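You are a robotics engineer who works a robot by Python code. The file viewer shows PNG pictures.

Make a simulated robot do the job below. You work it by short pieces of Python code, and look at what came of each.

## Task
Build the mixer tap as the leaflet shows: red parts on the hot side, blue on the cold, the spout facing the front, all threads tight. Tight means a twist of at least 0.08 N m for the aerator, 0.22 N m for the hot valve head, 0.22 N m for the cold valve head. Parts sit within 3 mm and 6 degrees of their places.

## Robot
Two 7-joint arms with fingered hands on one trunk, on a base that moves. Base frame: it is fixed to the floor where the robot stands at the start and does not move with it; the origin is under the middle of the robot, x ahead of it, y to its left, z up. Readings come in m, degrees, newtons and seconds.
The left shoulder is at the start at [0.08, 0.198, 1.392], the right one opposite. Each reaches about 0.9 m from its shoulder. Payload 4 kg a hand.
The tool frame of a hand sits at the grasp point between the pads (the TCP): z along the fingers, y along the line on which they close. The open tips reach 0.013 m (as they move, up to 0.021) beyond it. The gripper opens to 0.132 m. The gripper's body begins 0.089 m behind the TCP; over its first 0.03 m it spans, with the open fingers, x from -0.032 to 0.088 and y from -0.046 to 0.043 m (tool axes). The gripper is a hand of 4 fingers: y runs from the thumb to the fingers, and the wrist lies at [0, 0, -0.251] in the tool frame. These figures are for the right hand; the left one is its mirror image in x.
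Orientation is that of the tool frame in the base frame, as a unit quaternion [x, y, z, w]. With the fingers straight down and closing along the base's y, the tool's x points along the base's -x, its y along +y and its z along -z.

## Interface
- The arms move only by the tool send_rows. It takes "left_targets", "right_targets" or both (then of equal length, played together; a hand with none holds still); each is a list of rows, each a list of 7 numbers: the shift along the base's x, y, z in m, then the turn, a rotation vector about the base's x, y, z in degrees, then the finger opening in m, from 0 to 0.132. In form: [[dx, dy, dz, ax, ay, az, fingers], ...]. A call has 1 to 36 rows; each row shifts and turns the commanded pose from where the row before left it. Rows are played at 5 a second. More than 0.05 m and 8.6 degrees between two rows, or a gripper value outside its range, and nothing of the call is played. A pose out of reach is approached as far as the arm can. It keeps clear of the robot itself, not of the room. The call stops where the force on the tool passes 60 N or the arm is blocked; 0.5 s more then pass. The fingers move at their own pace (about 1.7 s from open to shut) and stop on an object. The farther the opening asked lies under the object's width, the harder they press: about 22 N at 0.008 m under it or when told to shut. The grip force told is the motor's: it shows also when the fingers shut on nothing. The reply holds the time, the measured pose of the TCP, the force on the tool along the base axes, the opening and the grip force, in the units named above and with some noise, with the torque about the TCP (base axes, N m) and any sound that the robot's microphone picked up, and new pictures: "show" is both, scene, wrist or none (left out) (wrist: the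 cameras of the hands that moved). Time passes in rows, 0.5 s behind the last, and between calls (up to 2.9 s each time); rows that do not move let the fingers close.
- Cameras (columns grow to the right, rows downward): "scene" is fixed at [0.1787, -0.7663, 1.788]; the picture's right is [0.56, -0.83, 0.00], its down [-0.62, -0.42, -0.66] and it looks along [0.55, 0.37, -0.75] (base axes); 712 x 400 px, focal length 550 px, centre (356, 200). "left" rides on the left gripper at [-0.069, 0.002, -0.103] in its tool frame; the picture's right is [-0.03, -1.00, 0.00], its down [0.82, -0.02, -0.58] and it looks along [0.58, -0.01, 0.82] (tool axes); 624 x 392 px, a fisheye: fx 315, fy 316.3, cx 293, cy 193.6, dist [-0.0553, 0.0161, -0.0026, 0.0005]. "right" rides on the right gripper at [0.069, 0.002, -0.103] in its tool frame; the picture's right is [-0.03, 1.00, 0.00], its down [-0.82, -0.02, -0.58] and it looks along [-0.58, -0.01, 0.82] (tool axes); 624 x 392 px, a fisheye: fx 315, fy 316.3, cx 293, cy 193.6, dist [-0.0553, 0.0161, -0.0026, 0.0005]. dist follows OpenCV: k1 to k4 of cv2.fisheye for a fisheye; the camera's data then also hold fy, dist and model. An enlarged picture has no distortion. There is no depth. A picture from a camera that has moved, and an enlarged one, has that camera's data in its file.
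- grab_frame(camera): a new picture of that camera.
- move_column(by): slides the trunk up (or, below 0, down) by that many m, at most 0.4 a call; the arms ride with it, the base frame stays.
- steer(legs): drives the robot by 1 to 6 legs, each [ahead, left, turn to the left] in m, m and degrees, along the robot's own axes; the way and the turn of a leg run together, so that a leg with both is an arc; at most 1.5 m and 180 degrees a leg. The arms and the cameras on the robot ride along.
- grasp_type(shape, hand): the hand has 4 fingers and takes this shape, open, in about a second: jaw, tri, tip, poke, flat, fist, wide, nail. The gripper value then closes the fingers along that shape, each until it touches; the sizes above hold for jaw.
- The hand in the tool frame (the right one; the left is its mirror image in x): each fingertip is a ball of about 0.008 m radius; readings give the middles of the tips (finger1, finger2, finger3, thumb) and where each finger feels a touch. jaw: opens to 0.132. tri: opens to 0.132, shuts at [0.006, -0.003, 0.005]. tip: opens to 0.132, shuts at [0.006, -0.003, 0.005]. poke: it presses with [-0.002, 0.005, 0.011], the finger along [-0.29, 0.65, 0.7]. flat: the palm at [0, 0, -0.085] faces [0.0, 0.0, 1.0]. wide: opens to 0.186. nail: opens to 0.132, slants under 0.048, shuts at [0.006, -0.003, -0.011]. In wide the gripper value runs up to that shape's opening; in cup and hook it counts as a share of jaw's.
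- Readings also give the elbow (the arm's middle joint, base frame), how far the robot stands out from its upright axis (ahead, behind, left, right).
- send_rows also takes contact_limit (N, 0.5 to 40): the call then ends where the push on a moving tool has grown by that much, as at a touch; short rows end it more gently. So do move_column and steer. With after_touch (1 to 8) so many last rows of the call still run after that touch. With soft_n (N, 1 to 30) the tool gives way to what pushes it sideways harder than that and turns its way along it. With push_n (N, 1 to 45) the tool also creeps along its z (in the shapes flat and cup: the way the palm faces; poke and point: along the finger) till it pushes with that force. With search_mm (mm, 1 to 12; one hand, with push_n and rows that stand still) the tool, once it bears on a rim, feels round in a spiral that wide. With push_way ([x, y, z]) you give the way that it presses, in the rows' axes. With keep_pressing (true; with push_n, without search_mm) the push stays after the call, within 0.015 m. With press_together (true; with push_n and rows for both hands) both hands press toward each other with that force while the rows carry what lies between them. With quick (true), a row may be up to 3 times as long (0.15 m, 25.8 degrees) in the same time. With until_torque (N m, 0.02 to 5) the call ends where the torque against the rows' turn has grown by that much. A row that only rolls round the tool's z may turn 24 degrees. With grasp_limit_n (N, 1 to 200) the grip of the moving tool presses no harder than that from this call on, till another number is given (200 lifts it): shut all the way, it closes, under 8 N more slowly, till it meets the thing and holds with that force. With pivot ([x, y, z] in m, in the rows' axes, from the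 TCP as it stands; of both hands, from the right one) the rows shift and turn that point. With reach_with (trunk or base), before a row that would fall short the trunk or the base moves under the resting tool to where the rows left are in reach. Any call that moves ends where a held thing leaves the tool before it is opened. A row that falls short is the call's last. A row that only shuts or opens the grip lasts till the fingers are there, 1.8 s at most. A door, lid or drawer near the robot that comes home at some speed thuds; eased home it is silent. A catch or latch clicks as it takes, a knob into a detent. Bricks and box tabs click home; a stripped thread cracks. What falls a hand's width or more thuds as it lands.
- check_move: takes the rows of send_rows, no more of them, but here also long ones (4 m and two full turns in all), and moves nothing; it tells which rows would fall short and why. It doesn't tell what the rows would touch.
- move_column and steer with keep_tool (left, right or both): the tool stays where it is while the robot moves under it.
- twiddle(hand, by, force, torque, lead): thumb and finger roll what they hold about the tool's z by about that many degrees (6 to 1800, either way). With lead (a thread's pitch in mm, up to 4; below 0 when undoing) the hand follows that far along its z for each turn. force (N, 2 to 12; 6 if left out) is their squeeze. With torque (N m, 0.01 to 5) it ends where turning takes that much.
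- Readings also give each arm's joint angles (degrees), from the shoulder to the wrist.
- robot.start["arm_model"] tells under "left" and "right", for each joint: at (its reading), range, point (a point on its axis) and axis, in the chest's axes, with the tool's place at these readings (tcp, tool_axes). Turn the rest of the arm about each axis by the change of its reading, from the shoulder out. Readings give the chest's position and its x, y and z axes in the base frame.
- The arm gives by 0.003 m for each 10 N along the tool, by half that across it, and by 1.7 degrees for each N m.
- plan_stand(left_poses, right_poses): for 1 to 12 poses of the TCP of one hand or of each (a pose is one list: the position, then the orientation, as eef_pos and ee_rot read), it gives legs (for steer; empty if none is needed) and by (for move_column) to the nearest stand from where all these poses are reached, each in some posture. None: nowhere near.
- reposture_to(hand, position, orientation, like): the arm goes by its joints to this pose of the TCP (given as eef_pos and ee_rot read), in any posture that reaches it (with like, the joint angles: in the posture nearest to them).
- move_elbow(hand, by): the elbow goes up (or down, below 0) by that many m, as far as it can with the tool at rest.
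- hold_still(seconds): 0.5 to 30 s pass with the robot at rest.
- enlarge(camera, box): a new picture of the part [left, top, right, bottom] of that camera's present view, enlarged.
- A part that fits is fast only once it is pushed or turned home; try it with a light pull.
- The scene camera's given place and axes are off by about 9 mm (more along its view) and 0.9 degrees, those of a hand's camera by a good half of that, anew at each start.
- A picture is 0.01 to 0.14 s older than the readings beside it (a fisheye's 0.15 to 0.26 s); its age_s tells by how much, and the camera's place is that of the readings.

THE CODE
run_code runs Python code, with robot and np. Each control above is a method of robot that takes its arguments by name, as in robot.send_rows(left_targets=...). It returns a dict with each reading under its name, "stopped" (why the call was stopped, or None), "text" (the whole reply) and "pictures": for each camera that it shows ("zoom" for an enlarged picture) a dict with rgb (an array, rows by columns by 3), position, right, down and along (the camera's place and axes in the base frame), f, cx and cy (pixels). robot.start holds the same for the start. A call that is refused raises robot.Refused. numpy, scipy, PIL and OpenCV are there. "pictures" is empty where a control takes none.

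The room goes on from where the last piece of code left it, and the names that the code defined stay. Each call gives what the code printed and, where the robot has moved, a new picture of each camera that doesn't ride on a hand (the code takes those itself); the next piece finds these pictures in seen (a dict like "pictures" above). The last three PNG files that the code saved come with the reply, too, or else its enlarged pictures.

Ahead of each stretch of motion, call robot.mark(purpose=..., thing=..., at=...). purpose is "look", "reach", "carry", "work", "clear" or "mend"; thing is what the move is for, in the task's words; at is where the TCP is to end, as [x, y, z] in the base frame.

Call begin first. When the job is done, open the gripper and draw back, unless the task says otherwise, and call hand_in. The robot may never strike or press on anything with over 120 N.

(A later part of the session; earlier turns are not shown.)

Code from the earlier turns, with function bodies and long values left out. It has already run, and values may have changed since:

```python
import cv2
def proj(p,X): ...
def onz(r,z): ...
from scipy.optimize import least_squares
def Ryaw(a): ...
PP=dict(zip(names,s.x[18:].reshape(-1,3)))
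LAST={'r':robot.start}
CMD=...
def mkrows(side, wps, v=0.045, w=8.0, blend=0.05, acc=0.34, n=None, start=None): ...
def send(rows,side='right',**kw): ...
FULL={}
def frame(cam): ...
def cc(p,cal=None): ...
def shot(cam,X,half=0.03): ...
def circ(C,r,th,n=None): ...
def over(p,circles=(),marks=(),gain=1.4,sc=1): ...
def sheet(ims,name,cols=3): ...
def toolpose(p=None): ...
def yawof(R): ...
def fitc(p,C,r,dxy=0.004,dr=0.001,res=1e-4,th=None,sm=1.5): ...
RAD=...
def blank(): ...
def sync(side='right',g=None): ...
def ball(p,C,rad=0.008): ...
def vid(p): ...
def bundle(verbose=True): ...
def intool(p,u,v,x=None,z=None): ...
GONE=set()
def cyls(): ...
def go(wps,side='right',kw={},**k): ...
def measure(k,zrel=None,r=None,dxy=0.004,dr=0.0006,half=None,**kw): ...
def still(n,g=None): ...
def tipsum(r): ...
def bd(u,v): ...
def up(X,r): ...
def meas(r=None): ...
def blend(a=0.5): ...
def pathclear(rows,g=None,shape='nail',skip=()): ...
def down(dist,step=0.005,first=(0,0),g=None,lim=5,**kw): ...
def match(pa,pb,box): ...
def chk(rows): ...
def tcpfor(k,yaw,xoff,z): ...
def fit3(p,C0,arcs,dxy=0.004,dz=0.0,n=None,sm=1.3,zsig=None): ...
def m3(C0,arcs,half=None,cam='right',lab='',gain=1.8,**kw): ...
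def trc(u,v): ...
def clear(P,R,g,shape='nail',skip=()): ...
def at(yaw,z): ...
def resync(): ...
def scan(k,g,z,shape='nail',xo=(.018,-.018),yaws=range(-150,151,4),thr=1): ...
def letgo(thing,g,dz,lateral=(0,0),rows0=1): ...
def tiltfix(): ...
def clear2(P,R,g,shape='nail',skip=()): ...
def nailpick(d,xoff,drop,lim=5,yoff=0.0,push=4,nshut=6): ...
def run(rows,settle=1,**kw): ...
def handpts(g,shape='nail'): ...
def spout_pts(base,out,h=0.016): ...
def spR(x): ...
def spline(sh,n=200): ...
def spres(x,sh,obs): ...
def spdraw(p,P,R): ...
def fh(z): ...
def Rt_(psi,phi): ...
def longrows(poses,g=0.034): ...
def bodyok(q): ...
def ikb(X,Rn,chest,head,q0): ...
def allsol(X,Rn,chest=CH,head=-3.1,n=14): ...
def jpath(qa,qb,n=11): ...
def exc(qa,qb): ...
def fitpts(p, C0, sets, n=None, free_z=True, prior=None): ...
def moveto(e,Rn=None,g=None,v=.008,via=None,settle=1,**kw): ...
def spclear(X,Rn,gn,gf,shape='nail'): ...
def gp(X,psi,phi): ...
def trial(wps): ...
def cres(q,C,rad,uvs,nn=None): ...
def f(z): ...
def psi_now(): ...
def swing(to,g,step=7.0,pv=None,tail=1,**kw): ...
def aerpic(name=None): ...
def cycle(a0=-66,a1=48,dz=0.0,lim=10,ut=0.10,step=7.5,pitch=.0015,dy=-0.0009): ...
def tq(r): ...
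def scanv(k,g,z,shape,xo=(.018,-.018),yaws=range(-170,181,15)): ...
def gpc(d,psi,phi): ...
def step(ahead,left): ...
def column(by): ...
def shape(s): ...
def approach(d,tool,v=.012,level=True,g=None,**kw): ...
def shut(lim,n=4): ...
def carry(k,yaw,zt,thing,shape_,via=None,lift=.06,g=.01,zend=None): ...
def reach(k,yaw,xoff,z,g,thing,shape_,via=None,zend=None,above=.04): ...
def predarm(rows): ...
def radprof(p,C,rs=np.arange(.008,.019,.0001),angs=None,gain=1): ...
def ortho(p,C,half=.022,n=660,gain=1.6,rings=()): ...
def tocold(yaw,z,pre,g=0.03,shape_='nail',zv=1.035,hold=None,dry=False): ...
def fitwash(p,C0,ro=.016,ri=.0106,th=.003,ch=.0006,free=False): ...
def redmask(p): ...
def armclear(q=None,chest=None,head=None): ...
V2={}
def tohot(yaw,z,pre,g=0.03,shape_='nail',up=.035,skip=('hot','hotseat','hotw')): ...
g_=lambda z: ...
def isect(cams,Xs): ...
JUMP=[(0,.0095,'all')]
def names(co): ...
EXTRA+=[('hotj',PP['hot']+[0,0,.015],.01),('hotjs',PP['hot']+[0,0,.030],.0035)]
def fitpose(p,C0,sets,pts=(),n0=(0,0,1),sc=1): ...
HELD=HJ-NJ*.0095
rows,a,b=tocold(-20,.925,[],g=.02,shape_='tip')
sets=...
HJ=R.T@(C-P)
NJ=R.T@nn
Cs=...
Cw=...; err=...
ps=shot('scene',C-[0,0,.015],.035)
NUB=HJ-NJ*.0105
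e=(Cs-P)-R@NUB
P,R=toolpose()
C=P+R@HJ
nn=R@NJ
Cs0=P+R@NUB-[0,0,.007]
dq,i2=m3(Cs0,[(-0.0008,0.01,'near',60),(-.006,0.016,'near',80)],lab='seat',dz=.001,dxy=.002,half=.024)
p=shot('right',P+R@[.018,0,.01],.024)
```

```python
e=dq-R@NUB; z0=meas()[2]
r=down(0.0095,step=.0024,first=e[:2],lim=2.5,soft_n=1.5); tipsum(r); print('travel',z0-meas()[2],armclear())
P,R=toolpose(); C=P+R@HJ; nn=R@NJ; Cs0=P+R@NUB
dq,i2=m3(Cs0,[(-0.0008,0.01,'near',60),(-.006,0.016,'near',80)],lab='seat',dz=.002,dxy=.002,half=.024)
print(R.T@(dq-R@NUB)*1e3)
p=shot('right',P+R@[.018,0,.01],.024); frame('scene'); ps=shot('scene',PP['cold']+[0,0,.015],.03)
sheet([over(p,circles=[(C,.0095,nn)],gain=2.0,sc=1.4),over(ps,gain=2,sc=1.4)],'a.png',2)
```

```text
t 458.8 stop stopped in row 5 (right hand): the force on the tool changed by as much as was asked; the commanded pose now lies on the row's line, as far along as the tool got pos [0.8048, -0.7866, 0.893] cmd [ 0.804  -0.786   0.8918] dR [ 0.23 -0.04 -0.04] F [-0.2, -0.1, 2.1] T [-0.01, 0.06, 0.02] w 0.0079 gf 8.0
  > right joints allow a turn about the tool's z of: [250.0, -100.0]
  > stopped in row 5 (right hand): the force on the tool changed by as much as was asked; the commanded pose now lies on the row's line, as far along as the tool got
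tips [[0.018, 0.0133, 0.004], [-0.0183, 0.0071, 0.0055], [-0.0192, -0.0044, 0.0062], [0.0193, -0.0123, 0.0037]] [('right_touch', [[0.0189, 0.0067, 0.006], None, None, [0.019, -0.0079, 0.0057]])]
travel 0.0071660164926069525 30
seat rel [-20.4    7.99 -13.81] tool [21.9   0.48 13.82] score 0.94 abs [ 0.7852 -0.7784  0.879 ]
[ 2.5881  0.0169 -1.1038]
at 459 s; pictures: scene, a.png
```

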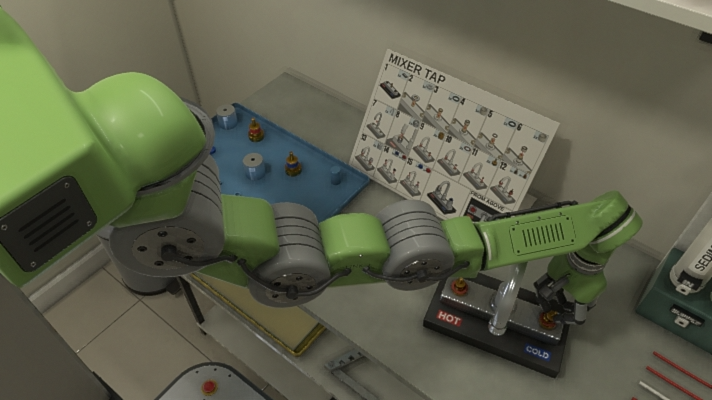

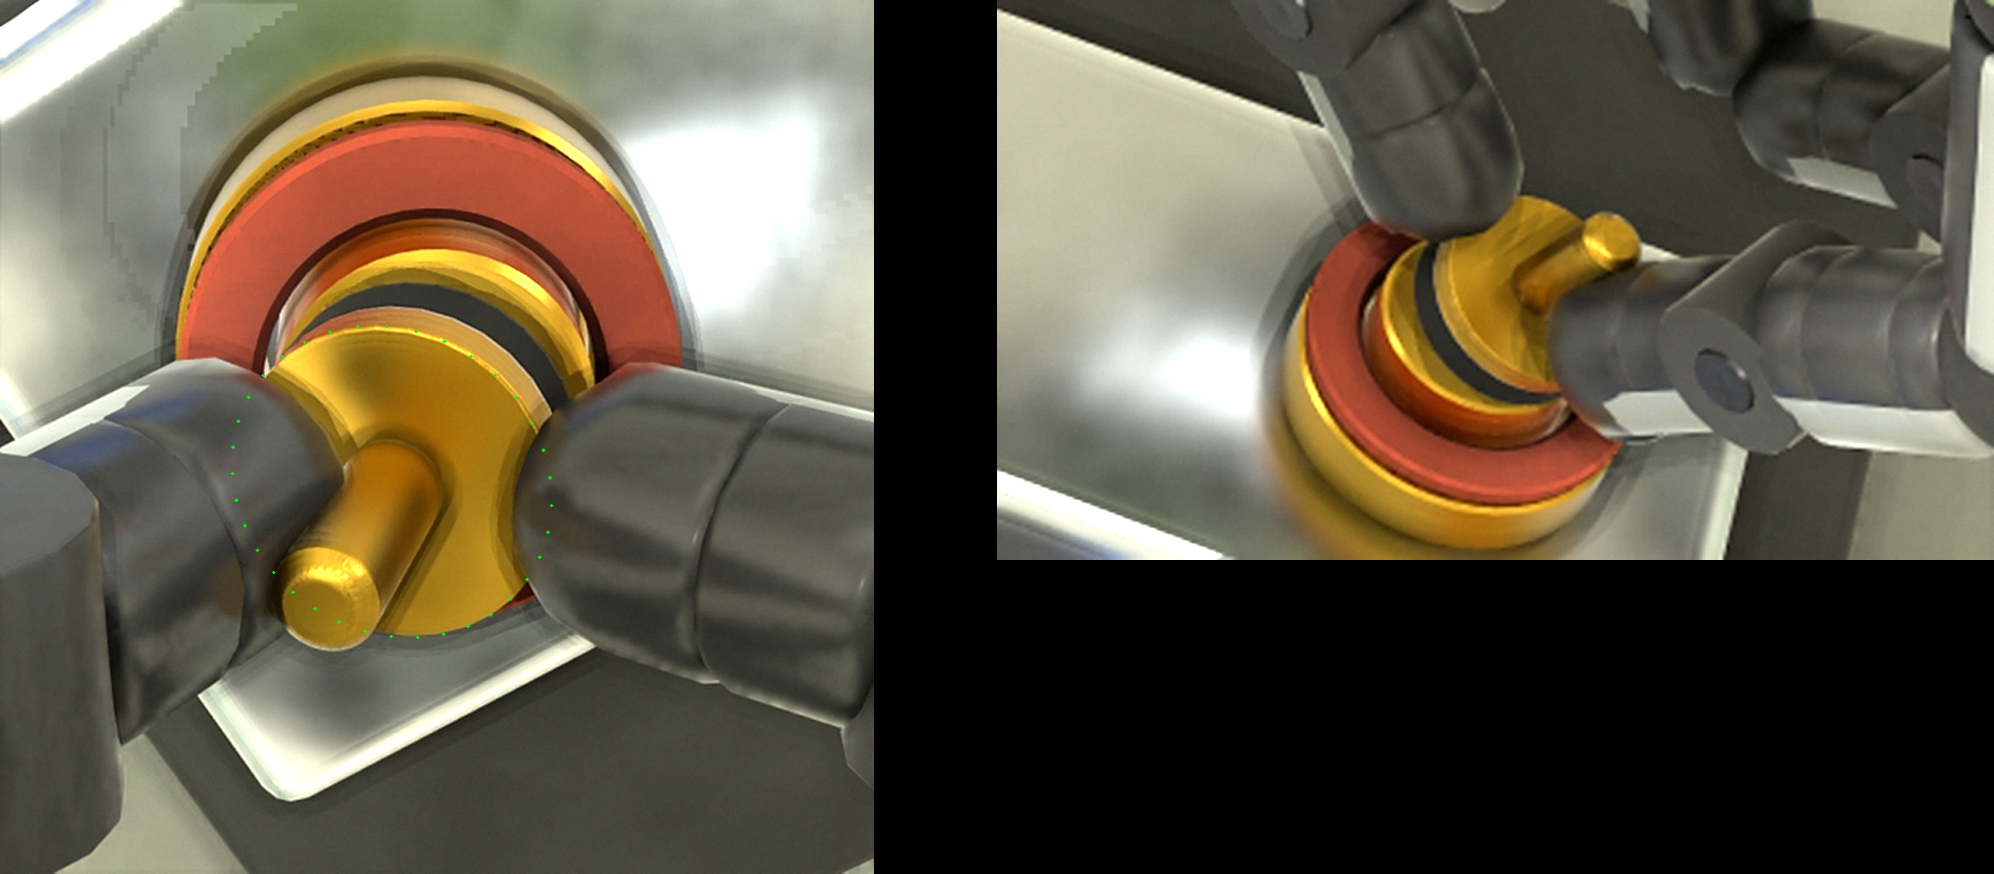

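```python
CMD['right']['p']=meas(); robot.mark(purpose='clear',thing='jumper (cold side)',at=[float(x) for x in meas()+[0,0,.035]])
r=send(still(4,.031)); frame('right'); tipsum(r)
P,R=toolpose(); dj,i1=m3(PP['cold']+[0,0,.0145],JUMP,lab='jumper',dz=.002,dxy=.004,half=.024)
frame('scene'); ps=shot('scene',PP['cold']+[0,0,.015],.03); p=shot('right',P+dj,.024)
sheet([over(p,circles=[(P+dj,.0095),(P+dj+[0,0,.014],.003),(P+dj-[0,0,.0125],.016)],gain=2.0,sc=1.4),over(ps,gain=2,sc=1.4)],'a.png',2)
```

```text
t 461.3 stop None pos [0.8046, -0.7853, 0.8935] cmd [ 0.8052 -0.7865  0.8929] dR [ 0.21 -0.15 -0.04] F [0.1, -0.5, -0.9] T [-0.01, -0.01, -0.01] w 0.0305 gf 0.1
  > right joints allow a turn about the tool's z of: [250.0, -100.0]
tips [[0.0178, 0.0229, 0.005], [-0.0178, 0.0237, 0.0054], [-0.0178, -0.0242, 0.0063], [0.0178, -0.0246, 0.0048]] []
jumper rel [-18.22   6.55  -7.32] tool [19.37 -0.12  7.28] score 1.03 abs [ 0.786  -0.7784  0.8871]
at 461 s; pictures: scene, a.png
```

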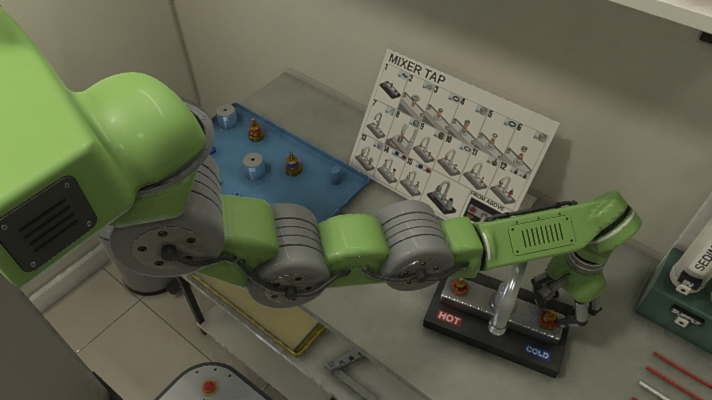

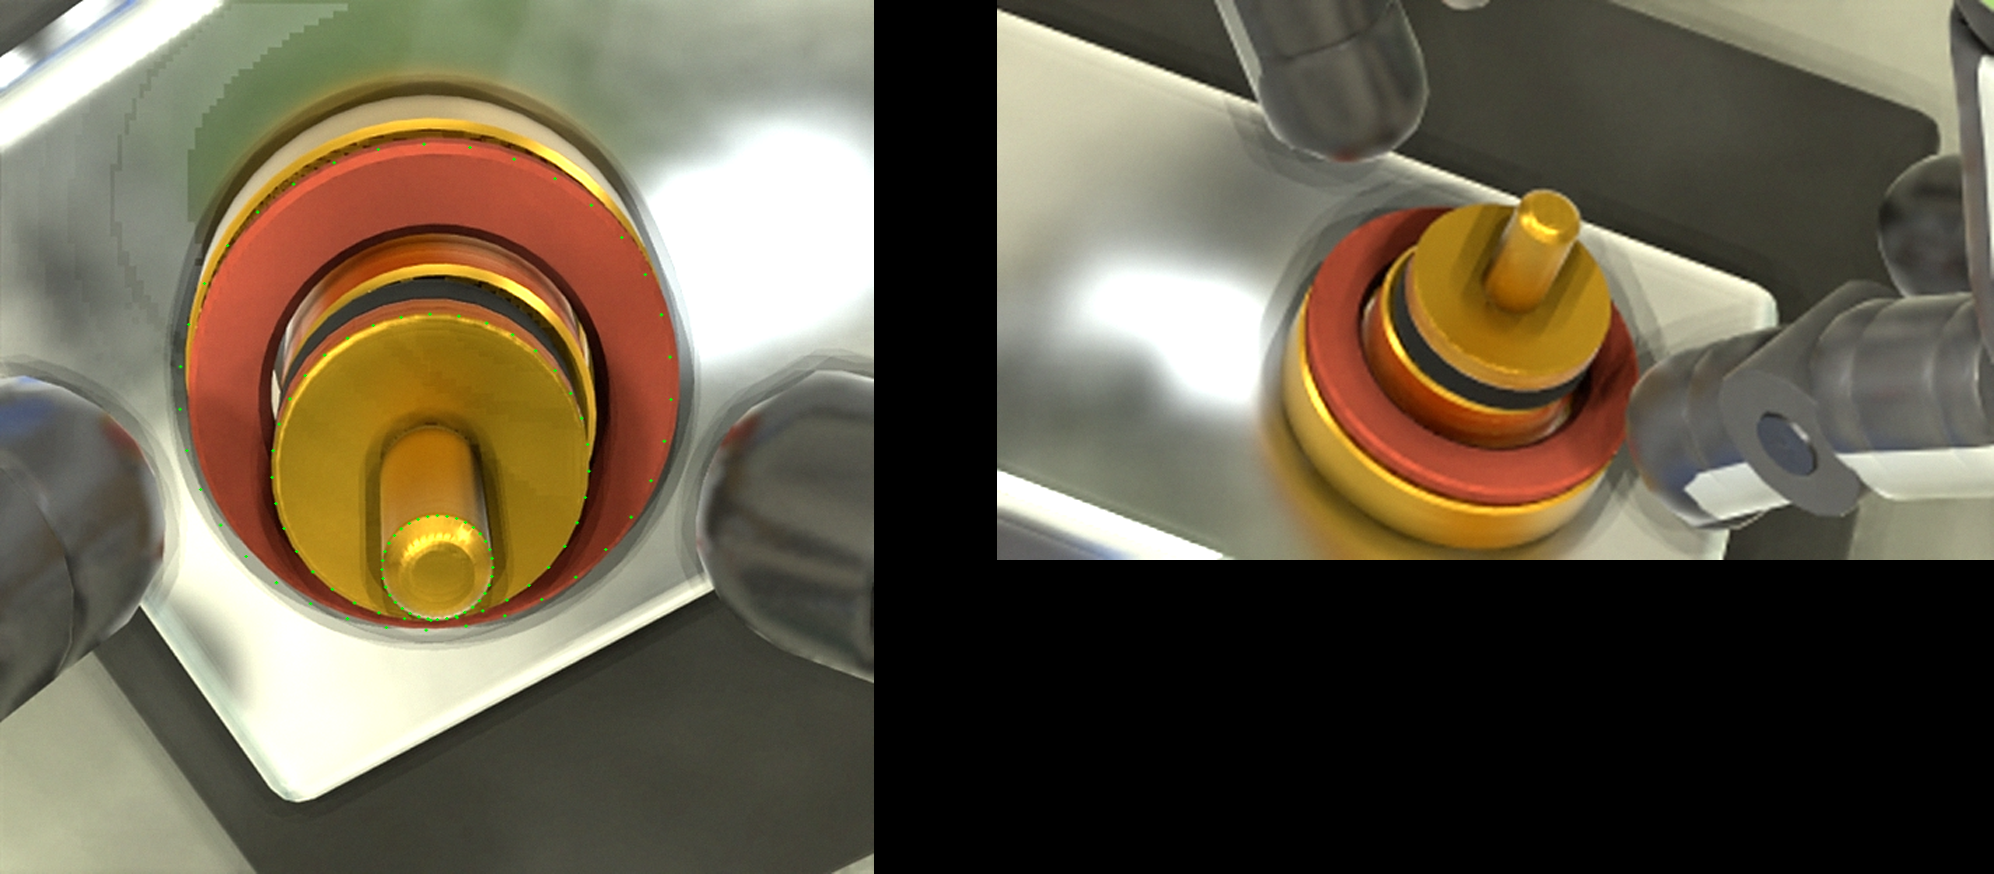

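```python
EXTRA+=[('coldj',PP['cold']+[0,0,.015],.01),('coldjs',PP['cold']+[0,0,.030],.0035)]
def rayp(p,uv):
    q_=cc(p); D=(uv[0]-q_['cx'])/q_['f']*np.array(q_['right'])+(uv[1]-q_['cy'])/q_['f']*np.array(q_['down'])+np.array(q_['along']); return np.array(q_['position']),D
c1,d1=rayp(V2['hb'],(318,458)); c2,d2=rayp(V2['hb2'],(310,441)); Xt=isect([c1,c2],[c1+d1,c2+d2]); print(Xt, proj(cc(V2['hb']),Xt),proj(cc(V2['hb2']),Xt))
def fitring(p,xy,uvs,z0,r0,fixr=False):
    q_=cc(p); T_=np.linspace(0,2*np.pi,1440)
    def f(z):
        E=proj(q_,circ(np.r_[xy,z[0]],z[1],T_)); o=[]
        for uv in np.array(uvs,float):
            i=min(np.linalg.norm(E-uv,axis=1).argmin(),len(E)-2); t=E[i+1]-E[i]; t/=np.linalg.norm(t); o.append(t[0]*(uv[1]-E[i][1])-t[1]*(uv[0]-E[i][0]))
        return np.r_[o,(z[1]-r0)*(1e5 if fixr else 0)]
    s=least_squares(f,[z0,r0],x_scale=1e-3); return s.x.round(4),np.abs(s.fun).max().round(1)
p=V2['hb2']; xy=onz(cc(p),(310,441),Xt[2])[:2] if False else (c2+d2*(Xt[2]-c2[2])/d2[2])[:2]
print('base top',fitring(p,xy,[(255,150),(275,120),(320,103),(365,100),(420,110),(465,140),(484,180),(258,185),(470,218)],.825,.019))
print('body top',fitring(p,xy,[(253,290),(275,260),(340,246),(400,258),(431,300),(265,320),(300,343),(380,348),(415,335)],.85,.013))
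print('stem',fitring(p,xy,[(280,436),(311,457),(340,438),(311,420)],.868,.004))
for nm,uv,z0,r0 in[('base bottom',[(290,55),(330,36),(375,32),(430,42),(470,68),(492,105)],.805,.0195),('knurl top',[(280,95),(310,75),(360,68),(420,75),(470,102),(488,130)],.815,.0195),('root',[(290,160),(320,135),(365,127),(410,138),(440,170)],.825,.0135),('band bot',[(280,190),(310,168),(355,162),(410,175),(443,212)],.835,.0138),('band top',[(262,268),(290,243),(345,233),(400,245),(432,280)],.847,.0138)]:
    print(nm,fitring(p,xy,uv,z0,r0))
blank()
```

```text
[ 0.8701 -0.1059  0.8689] [[318.0599 457.8919]] [[309.9136 441.038 ]]
base top (array([0.8204, 0.0208]), np.float64(1.4))
body top (array([0.8451, 0.0149]), np.float64(4.4))
stem (array([0.8686, 0.0048]), np.float64(2.3))
base bottom (array([0.8049, 0.0208]), np.float64(2.8))
knurl top (array([0.8131, 0.021 ]), np.float64(2.6))
root (array([0.8211, 0.014 ]), np.float64(3.5))
band bot (array([0.8287, 0.0147]), np.float64(0.8))
band top (array([0.842 , 0.0142]), np.float64(3.6))
at 461 s; pictures: z.png
```

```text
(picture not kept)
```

```python
PP['hb']=np.array([.8701,-.1059,.869])
def cyls():
    o=[(k,PP[k],RAD[k]+.0005) for k in RAD if k not in GONE]
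    o+=[(k,PP[k],.0125) for k in['p1','p2','p3','p4','p5']]+[('p6',PP['p6']-[0,0,.002],.009)]
    for k in('hb','hr'):
        if k not in GONE: o+=[(k,np.r_[PP[k][:2],z],r_) for z,r_ in((.869,.005),(.845,.015),(.8205,.021))]
    return o+EXTRA
print('hb',[(a,)+clear(np.r_[PP['hb'][:2],.819],Ryaw(a),.042,'tip',('hb',)) for a in range(-170,1,10)])
sk=('cold','coldseat','coldw','coldj','coldjs','hot','hotseat','hotw','hotj','hotjs')
for k in('cold','hot'):
    for g in(.028,.036): print(k,g,[(a,int(clear(np.r_[PP[k][:2],.88],Ryaw(a),g,'tip',sk)[0])) for a in range(-280,91,10)])
frame('scene'); ps=shot('scene',meas()+[0,0,.09],.12); sheet([over(ps,gain=1.5,sc=1.6)],'a.png',1)
```

```text
hb [(-170, 9.0, 'sh1'), (-160, 7.8, 'sh1'), (-150, 9.5, 'sh1'), (-140, 13.3, 'sh1'), (-130, 9.2, 'sh1'), (-120, 7.8, 'sh1'), (-110, 9.4, 'sh1'), (-100, 13.8, 'sh1'), (-90, 20.4, 'sh1'), (-80, 28.2, 'sh1'), (-70, 35.8, 'sh1'), (-60, 36.9, 'rim'), (-50, 38.5, 'rim'), (-40, 41.4, 'rim'), (-30, 35.0, 'sh1'), (-20, 27.3, 'sh1'), (-10, 19.5, 'sh1'), (0, 13.2, 'sh1')]
cold 0.028 [(-280, 31), (-270, 31), (-260, 31), (-250, 31), (-240, 31), (-230, 26), (-220, 18), (-210, 11), (-200, 6), (-190, 4), (-180, 7), (-170, 11), (-160, 6), (-150, 4), (-140, 6), (-130, 11), (-120, 19), (-110, 11), (-100, -1), (-90, -12), (-80, -16), (-70, -10), (-60, 1), (-50, 14), (-40, 18), (-30, 11), (-20, 6), (-10, 4), (0, 7), (10, 11), (20, 6), (30, 4), (40, 6), (50, 11), (60, 19), (70, 27), (80, 31), (90, 31)]
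cold 0.036 [(-280, 31), (-270, 31), (-260, 31), (-250, 31), (-240, 31), (-230, 26), (-220, 18), (-210, 10), (-200, 5), (-190, 3), (-180, 5), (-170, 10), (-160, 5), (-150, 3), (-140, 5), (-130, 11), (-120, 19), (-110, 11), (-100, -1), (-90, -12), (-80, -16), (-70, -10), (-60, 1), (-50, 14), (-40, 18), (-30, 10), (-20, 5), (-10, 3), (0, 5), (10, 10), (20, 5), (30, 3), (40, 5), (50, 11), (60, 19), (70, 27), (80, 31), (90, 31)]
hot 0.028 [(-280, 0), (-270, -11), (-260, -17), (-250, -11), (-240, 0), (-230, 11), (-220, 18), (-210, 11), (-200, 6), (-190, 4), (-180, 6), (-170, 11), (-160, 6), (-150, 4), (-140, 6), (-130, 11), (-120, 18), (-110, 26), (-100, 30), (-90, 30), (-80, 30), (-70, 30), (-60, 30), (-50, 26), (-40, 18), (-30, 11), (-20, 6), (-10, 4), (0, 6), (10, 11), (20, 6), (30, 4), (40, 6), (50, 11), (60, 18), (70, 12), (80, 0), (90, -11)]
hot 0.036 [(-280, 0), (-270, -11), (-260, -17), (-250, -11), (-240, 0), (-230, 11), (-220, 18), (-210, 10), (-200, 5), (-190, 3), (-180, 5), (-170, 10), (-160, 5), (-150, 3), (-140, 5), (-130, 11), (-120, 18), (-110, 27), (-100, 30), (-90, 30), (-80, 30), (-70, 30), (-60, 30), (-50, 26), (-40, 18), (-30, 10), (-20, 5), (-10, 3), (0, 5), (10, 10), (20, 5), (30, 3), (40, 5), (50, 11), (60, 18), (70, 12), (80, 0), (90, -11)]
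at 461 s; pictures: a.png
```

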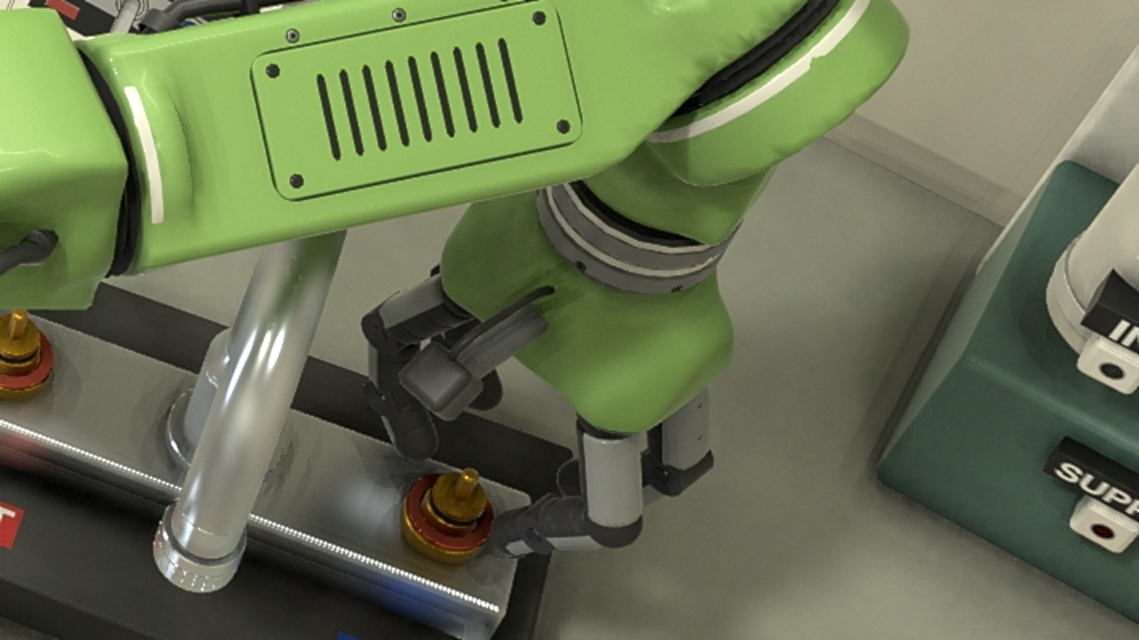

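```python
def drawhand(p,g,off=np.zeros(3),sc=1,gain=1.8,shape_='tip'):
    P,R=toolpose(); h=handpts(g,shape_); im=over(p,gain=gain,sc=sc); q_=cc(p)
    for k in range(80):
        if (k//4)%5 not in(0,2) and k<76: continue
        X=P+off+R@h[k,:3]; uv=proj(q_,X)[0]; dist=(X-np.array(q_['position']))@np.array(q_['along'])
        if dist>.02: cv2.circle(im,(int(uv[0]*sc),int(uv[1]*sc)),int(h[k,3]/dist*q_['f']*sc),(0,255,0),1,cv2.LINE_AA)
    return im
P,R=toolpose(); ps=shot('scene',P+[0,0,.03],.07)
Xj=P+dj; print(proj(cc(ps),Xj+[0,0,.015]))
sheet([drawhand(ps,.031,sc=2.2)],'a.png',1)
```

```text
[[298.3306 268.196 ]]
at 461 s; pictures: a.png
```

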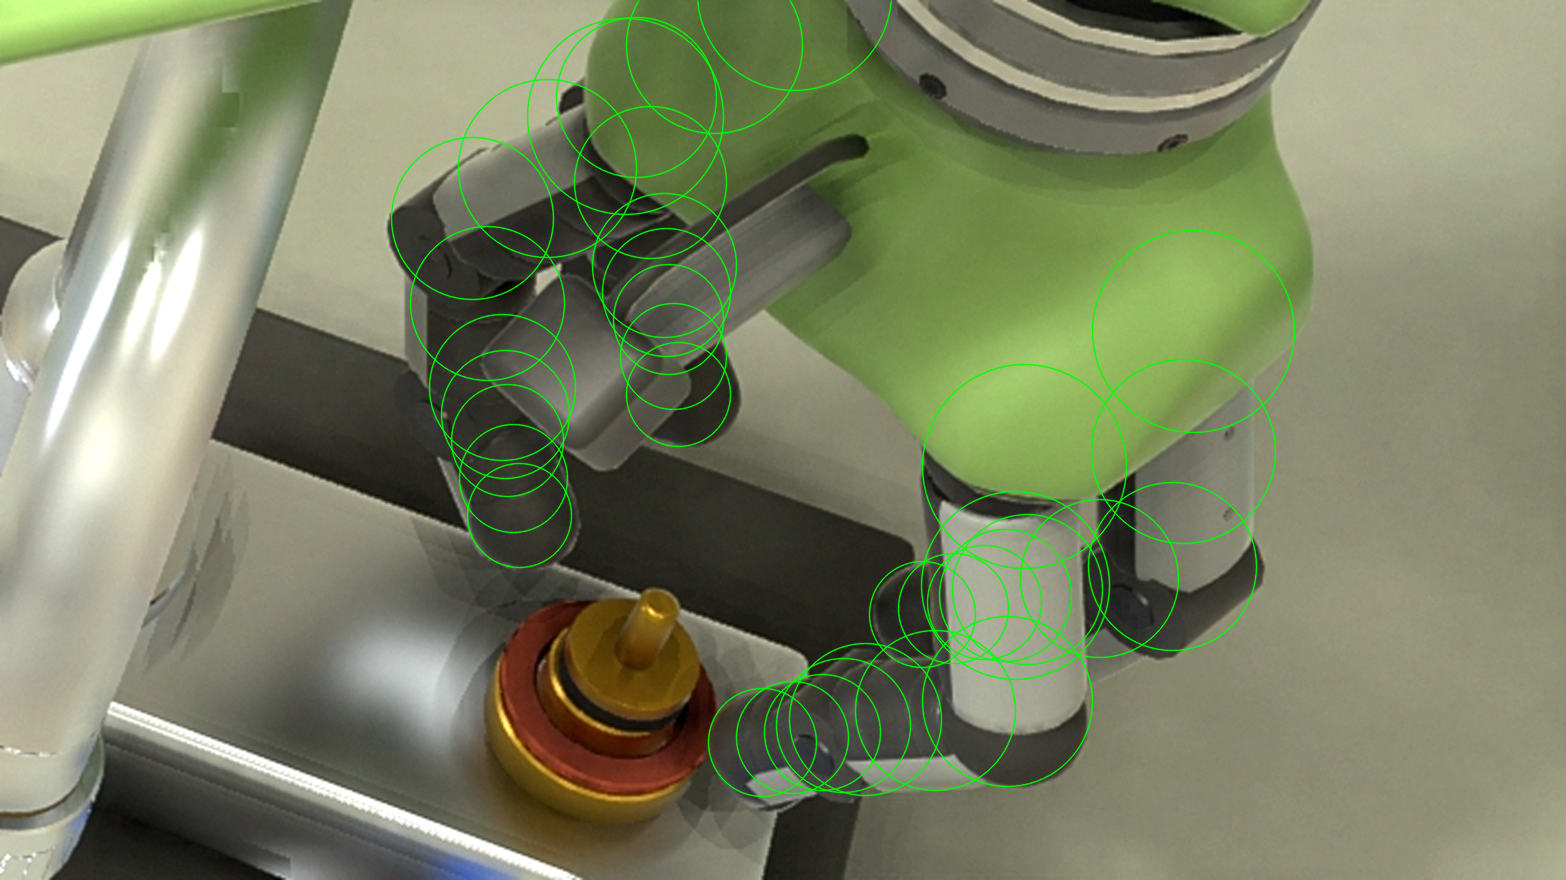

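```python
c=CMD['right']['p'].copy(); A=np.r_[PP['hb'][:2],.85]
robot.mark(purpose='reach',thing='cold (blue) valve head',at=[float(A[0]),float(A[1]),0.819])
rows=mkrows('right',[(c+[0,0,.04],Ryaw(-20),.031),((0.825,-0.79,1.02),),((0.835,-0.66,1.035),Ryaw(-20)),((0.84,-0.48,1.0),),(A+[-.005,-.02,.09],Ryaw(-88),.044),(A,)],blend=.05)
pc=pathclear(rows,None,'tip',skip=('cold',)); print(len(rows),min(pc),pc[-6:],min(predarm(rows)[0]))
HEAD=[(-.0005,.0208,'near',100),(-.0155,.0208,'near',70),(.0245,.0145,'all'),(.0485,.0048,'all')]
if min(pc)[0]>4:
    r=run(rows); tipsum(r)
    P,R=toolpose(); p=shot('right',np.r_[PP['hb'][:2],.838],.045); C=np.r_[PP['hb'][:2],.8205]
    sheet([over(p,circles=[(C+[0,0,z],r_) for z,r_ in((0,.0208),(-.0155,.0208),(.0245,.0148),(.0485,.0048))],gain=1.6,sc=1.4),over(FULL['right'],gain=1.6)],'a.png',2)
```

```text
22 (11.1, 'coldjs') [(92.6, 'speg'), (79.0, 'hb'), (52.4, 'hb'), (22.3, 'hb'), (14.8, 'hb'), (12.0, 'hb')] 40
t 466.6 stop None pos [0.8708, -0.103, 0.8501] cmd [ 0.8701 -0.1059  0.85  ] dR [-0.32 -0.01  0.11] F [-0.7, -0.4, 0.3] T [0.02, 0.0, -0.03] w 0.0411 gf 0.0
  > right joints allow a turn about the tool's z of: [110.0, -230.0]
tips [[0.0182, 0.0284, 0.0057], [-0.0181, 0.0296, 0.0062], [-0.0187, -0.0287, 0.0058], [0.0177, -0.0299, 0.0055]] []
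at 467 s; pictures: scene, a.png
```

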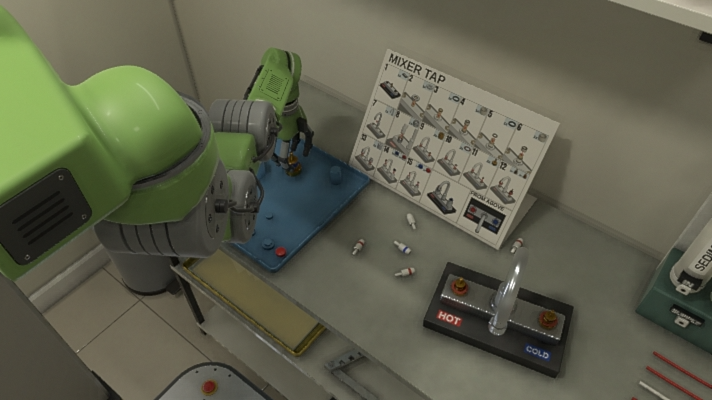

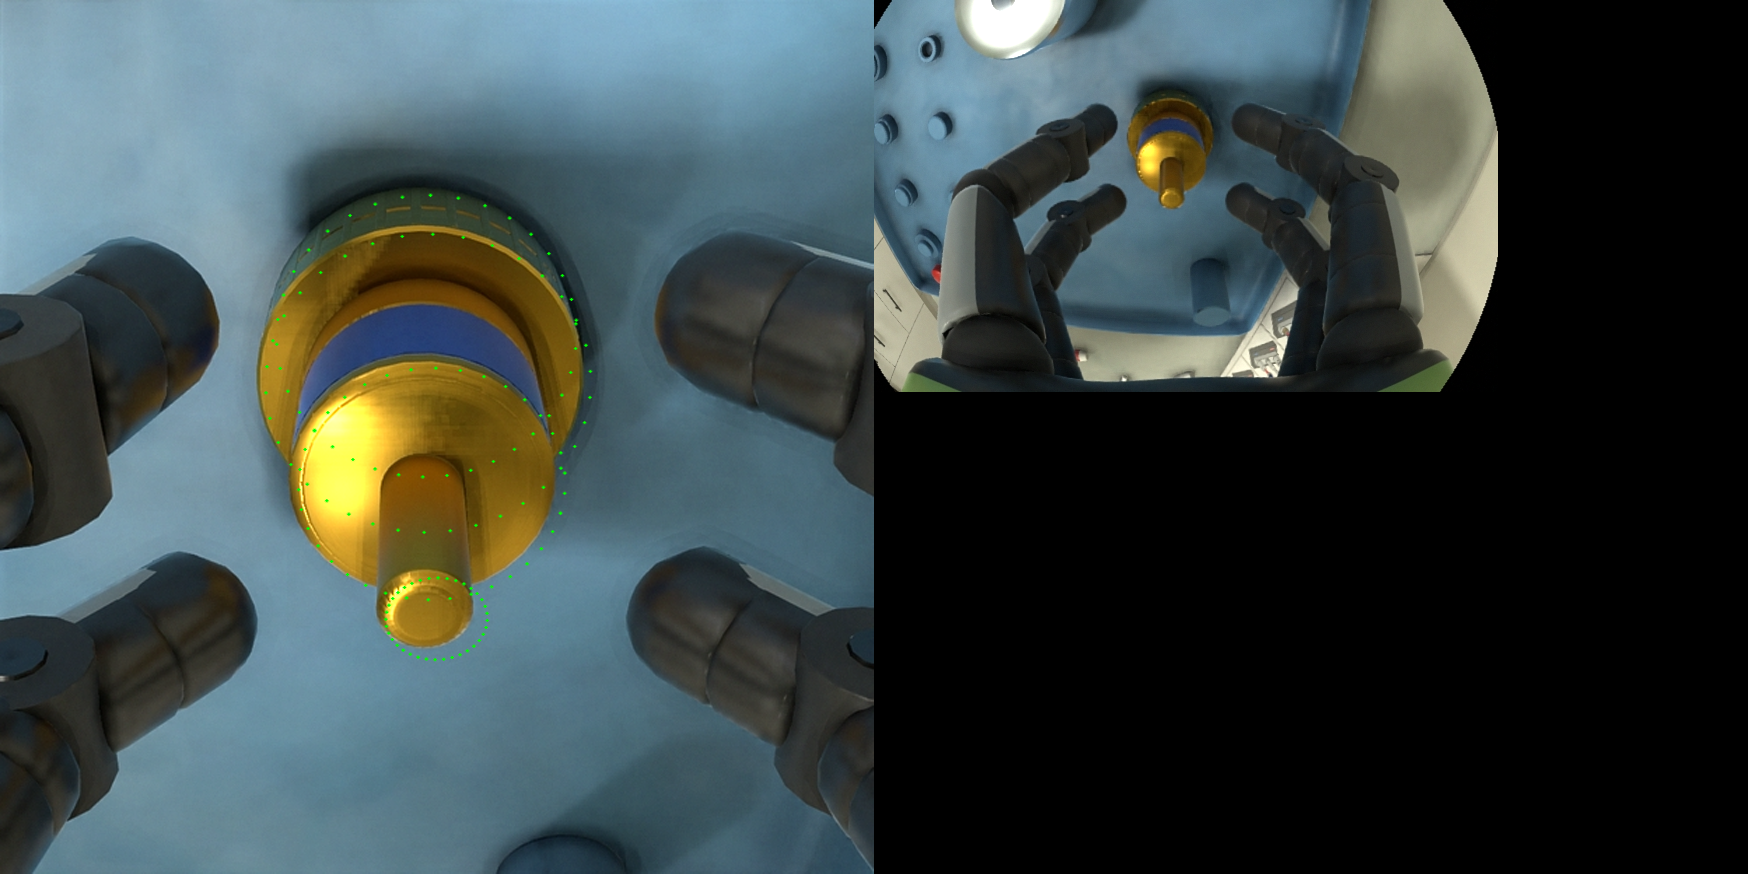

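```python
HEAD=[(-.0005,.021,'near',110),(-.0157,.021,'near',50),(.024,.0145,'all'),(.047,.0045,'all')]
d,i1=m3(C,HEAD,lab='hb',dz=.003,dxy=.003,half=.045)
sheet([cv2.resize(i1,None,fx=1.5,fy=1.5)],'a.png',1)
```

```text
hb rel [ -2.02  -2.18 -30.11] tool [-1.96 -2.13 30.12] score 0.88 abs [ 0.869  -0.105   0.8213]
at 467 s; pictures: a.png
```

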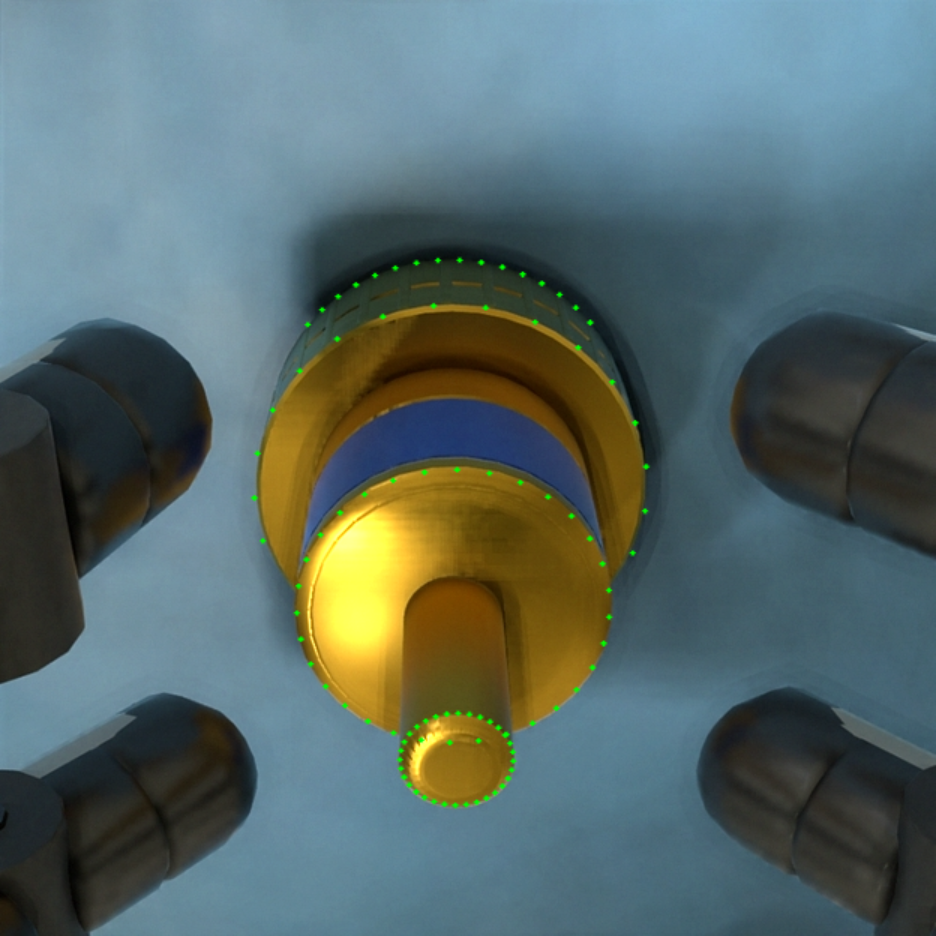

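```python
r=approach(d,[0,0,-.0017],v=.014,contact_limit=4)
r=shut(10,n=3)
P,R=toolpose(); dh,i1=m3(P+R@[0,0,-.0015],HEAD,lab='hb',dz=.002,dxy=.002,half=.045)
sheet([i1,over(FULL['right'],gain=1.6)],'a.png',2)
```

```text
t 468.4 stop None pos [0.8694, -0.1054, 0.8203] cmd [ 0.8685 -0.1066  0.8186] dR [-0.16 -0.16  0.11] F [-0.1, -0.2, 0.5] T [-0.01, 0.0, 0.02] w 0.0414 gf 0.0
  > right joints allow a turn about the tool's z of: [120.0, -230.0]
t 470.9 stop None pos [0.8678, -0.1074, 0.8188] cmd [ 0.8685 -0.1066  0.8186] dR [-0.16 -0.    0.11] F [0.3, 1.8, 0.3] T [0.07, -0.05, -0.01] w 0.019 gf 6.8
  > right joints allow a turn about the tool's z of: [120.0, -230.0]
t 471.4 stop None pos [0.8677, -0.1076, 0.8188] cmd [ 0.8685 -0.1066  0.8186] dR [-0.16 -0.    0.11] F [0.5, 0.5, 0.1] T [0.0, -0.01, -0.02] w 0.019 gf 7.2
  > right joints allow a turn about the tool's z of: [120.0, -230.0]
tips [[0.0185, 0.0185, 0.0051], [-0.0182, 0.0174, 0.0045], [-0.0179, -0.0157, 0.0049], [0.0197, -0.0169, 0.0046]] [('right_touch', [[0.0154, 0.0167, 0.0062], [-0.0149, 0.0129, 0.0053], [-0.014, -0.0129, 0.0053], [0.0155, -0.0134, 0.0043]])]
hb rel [0.27 0.62 3.68] tool [ 0.59  0.29 -3.68] score 0.79 abs [ 0.8682 -0.1062  0.8237]
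at 471 s; pictures: scene, a.png
```

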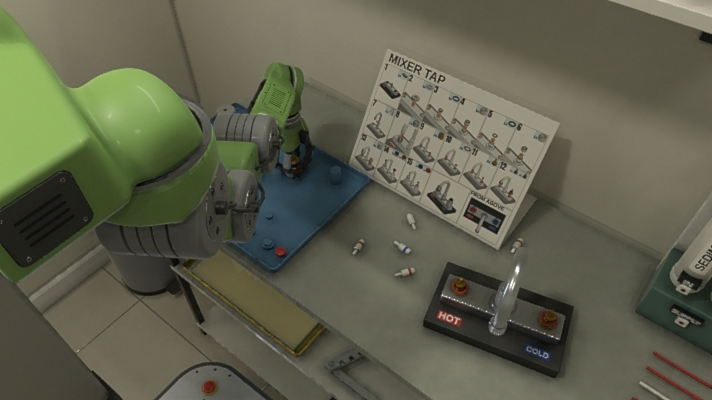

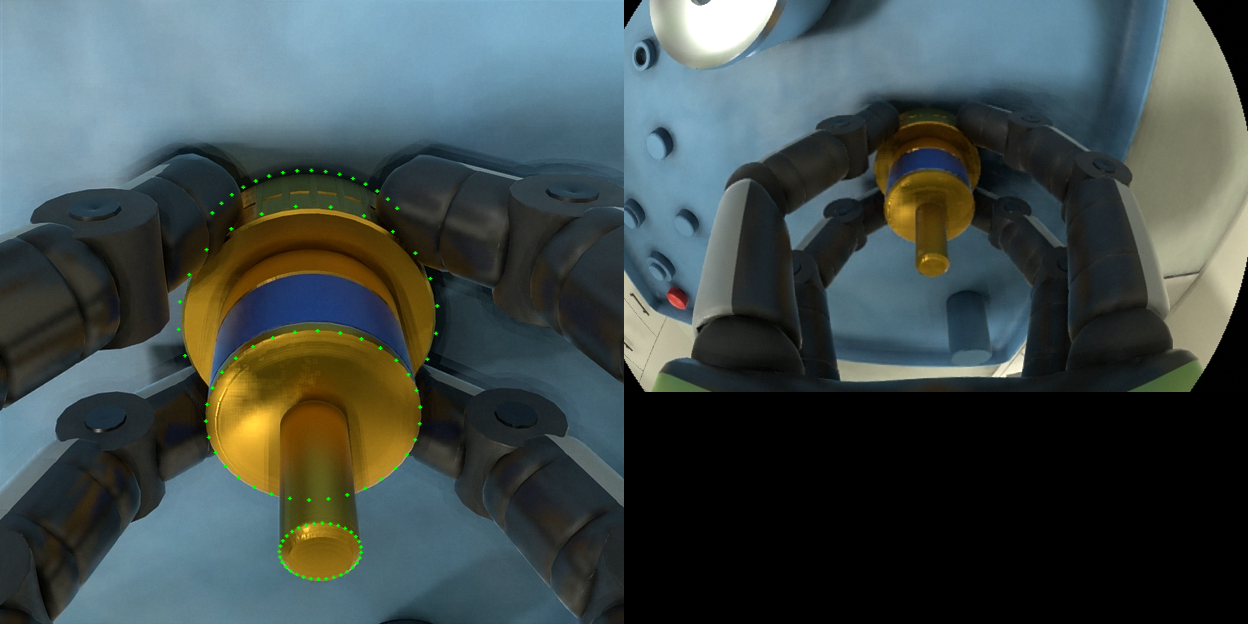

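```python
GONE.add('hb'); HELD=np.array([.0002,.0004,-.002])
c=CMD['right']['p'].copy(); Rs_=CMD['right']['R'].copy()
A=np.r_[PP['cold'][:2],.938]; robot.mark(purpose='carry',thing='cold (blue) valve head',at=[float(A[0]),float(A[1]),.884])
rows=[[0,0,.004,0,0,0,0],[0,0,.01,0,0,0,0]]+mkrows('right',[(c+[0,0,.10],Rs_),((.85,-.48,1.0),Ryaw(-115)),((.855,-.68,1.01),),((.825,-.785,1.0),),(A+[.002,0,.025],),(A,)],start=dict(p=c+[0,0,.014],R=Rs_,g=0.),blend=.05)
pc=pathclear(rows,.02,'tip',skip=('cold',)); pa=predarm(rows); print(len(rows),min(pc),pc[-8:],min(pa[0]),pa[1])
print(robot.check_move(right_targets=rows)['text'][:300]); blank()
```

```text
23 (15.5, 'spoutarch') [(84.1, 'spoutarch'), (48.1, 'spoutarch'), (18.7, 'spoutarch'), (15.5, 'spoutarch'), (22.6, 'spoutarch'), (26.5, 'spoutarch'), (25.1, 'spoutarch'), (22.4, 'spoutarch')] 59 [  40.   34.   40.   23.   41. -120.   23.]
every row is in reach
right fingertips at the last pose, as now bent (base frame): [[0.81, -0.77, 0.933], [0.792, -0.802, 0.933], [0.763, -0.788, 0.933], [0.777, -0.754, 0.933]]
at 471 s; pictures: scene, z.png
```

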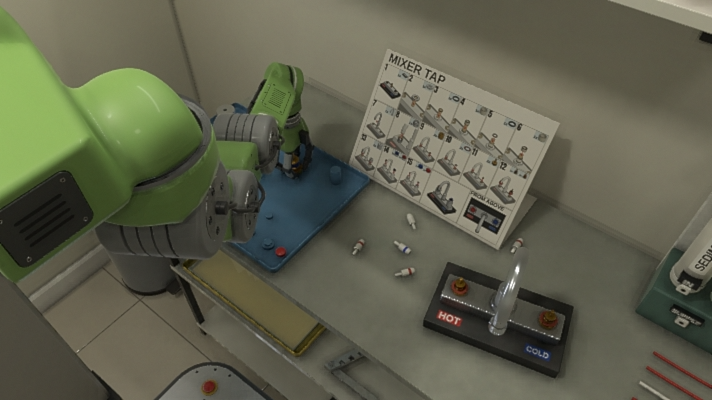

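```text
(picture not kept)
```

```python
r=run(rows,settle=2); tipsum(r); print(armclear())
P,R=toolpose(); HEAD=[(-.0005,.0204,'near',110),(-.0157,.0204,'near',30),(.024,.0142,'all'),(.047,.0045,'all')]
dh,i1=m3(P+R@HELD,HEAD,lab='hb',dz=.002,dxy=.002,half=.045)
p=shot('right',PP['cold']+[0,0,.005],.026); C=PP['cold']
frame('scene'); ps=shot('scene',PP['cold']+[0,0,.04],.05)
sheet([i1,over(p,circles=[(C+[0,0,.001],.016),(C+[0,0,.0075],.01),(C+[0,0,.015],.0095)],gain=1.8),over(ps,gain=1.6)[:,50:674]],'a.png',3)
```

```text
t 477.6 stop None pos [0.7849, -0.7768, 0.9382] cmd [ 0.7855 -0.778   0.938 ] dR [-0.07 -0.32  0.19] F [-0.4, -0.1, -1.6] T [0.01, -0.01, 0.01] w 0.019 gf 10.2
  > right joints allow a turn about the tool's z of: [150.0, -200.0]
tips [[0.0173, 0.0178, 0.0045], [-0.0182, 0.0174, 0.0045], [-0.0179, -0.0157, 0.0049], [0.0197, -0.0169, 0.0046]] [('right_touch', [[0.0148, 0.0152, 0.0045], [-0.0149, 0.0131, 0.0051], [-0.0139, -0.0121, 0.0044], [0.015, -0.0132, 0.0059]])]
61
hb rel [0.78 0.64 4.03] tool [ 0.91  0.46 -4.02] score 0.77 abs [ 0.7868 -0.7744  0.9426]
at 478 s; pictures: scene, a.png
```

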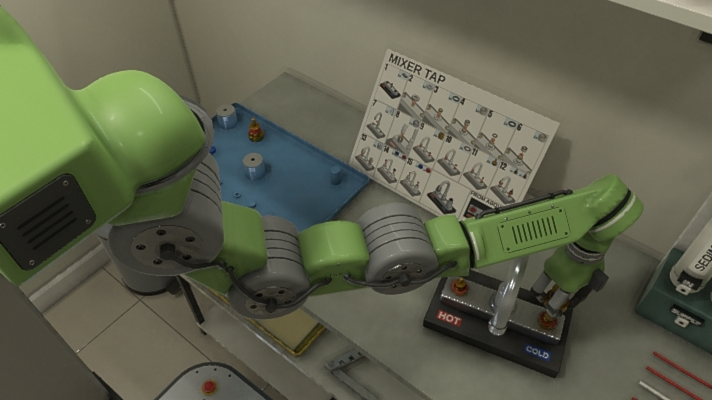

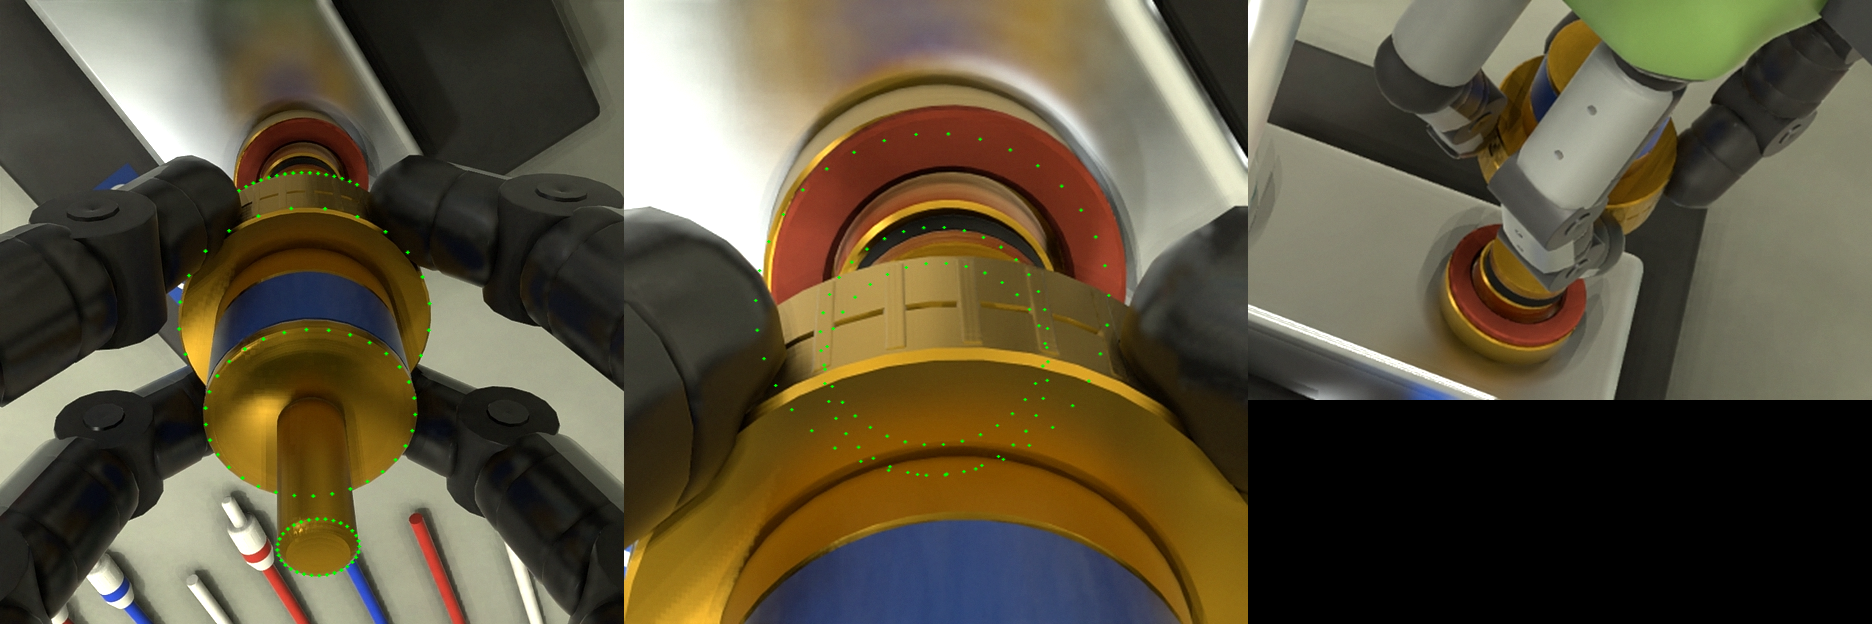

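```python
dw_,i2=m3(PP['cold']+[0,.002,.0012],[(0,.016,'near',85)],lab='washer',dz=.003,dxy=.003,half=.026)
ds_,i3=m3(P+dw_+[0,0,.006],[(0,.01,'near',50)],lab='seat',dz=.0005,dxy=.0008,half=.026)
Cw,err=fitpts(p,P+dw_,[(0,.016,[(148,290),(155,230),(185,175),(240,127),(325,105),(400,124),(460,175),(495,240),(503,290)])],prior=.02); print(R.T@(Cw-P)*1e3,err)
Cs,err=fitpts(p,Cw+[0,0,.0062],[(0,.01,[(222,255),(250,222),(290,204),(325,200),(370,208),(410,235),(428,262)])],free_z=False); print(R.T@(Cs-P)*1e3,err)
print(tiltfix())
sheet([i2,i3],'a.png',2)
```

```text
washer rel [  1.67  -1.79 -67.46] tool [-0.95  2.02 67.47] score 1.02 abs [ 0.7877 -0.7768  0.8711]
seat rel [ -0.25  -5.95 -72.74] tool [-5.53  1.99 72.75] score 1.52 abs [ 0.7858 -0.7809  0.8658]
[-1.1372  1.8733 67.493 ] 4.396917816486872
[-0.9868  1.6342 61.2921] 2.003754502195916
[0.0713 0.2606 0.    ]
at 478 s; pictures: a.png
```

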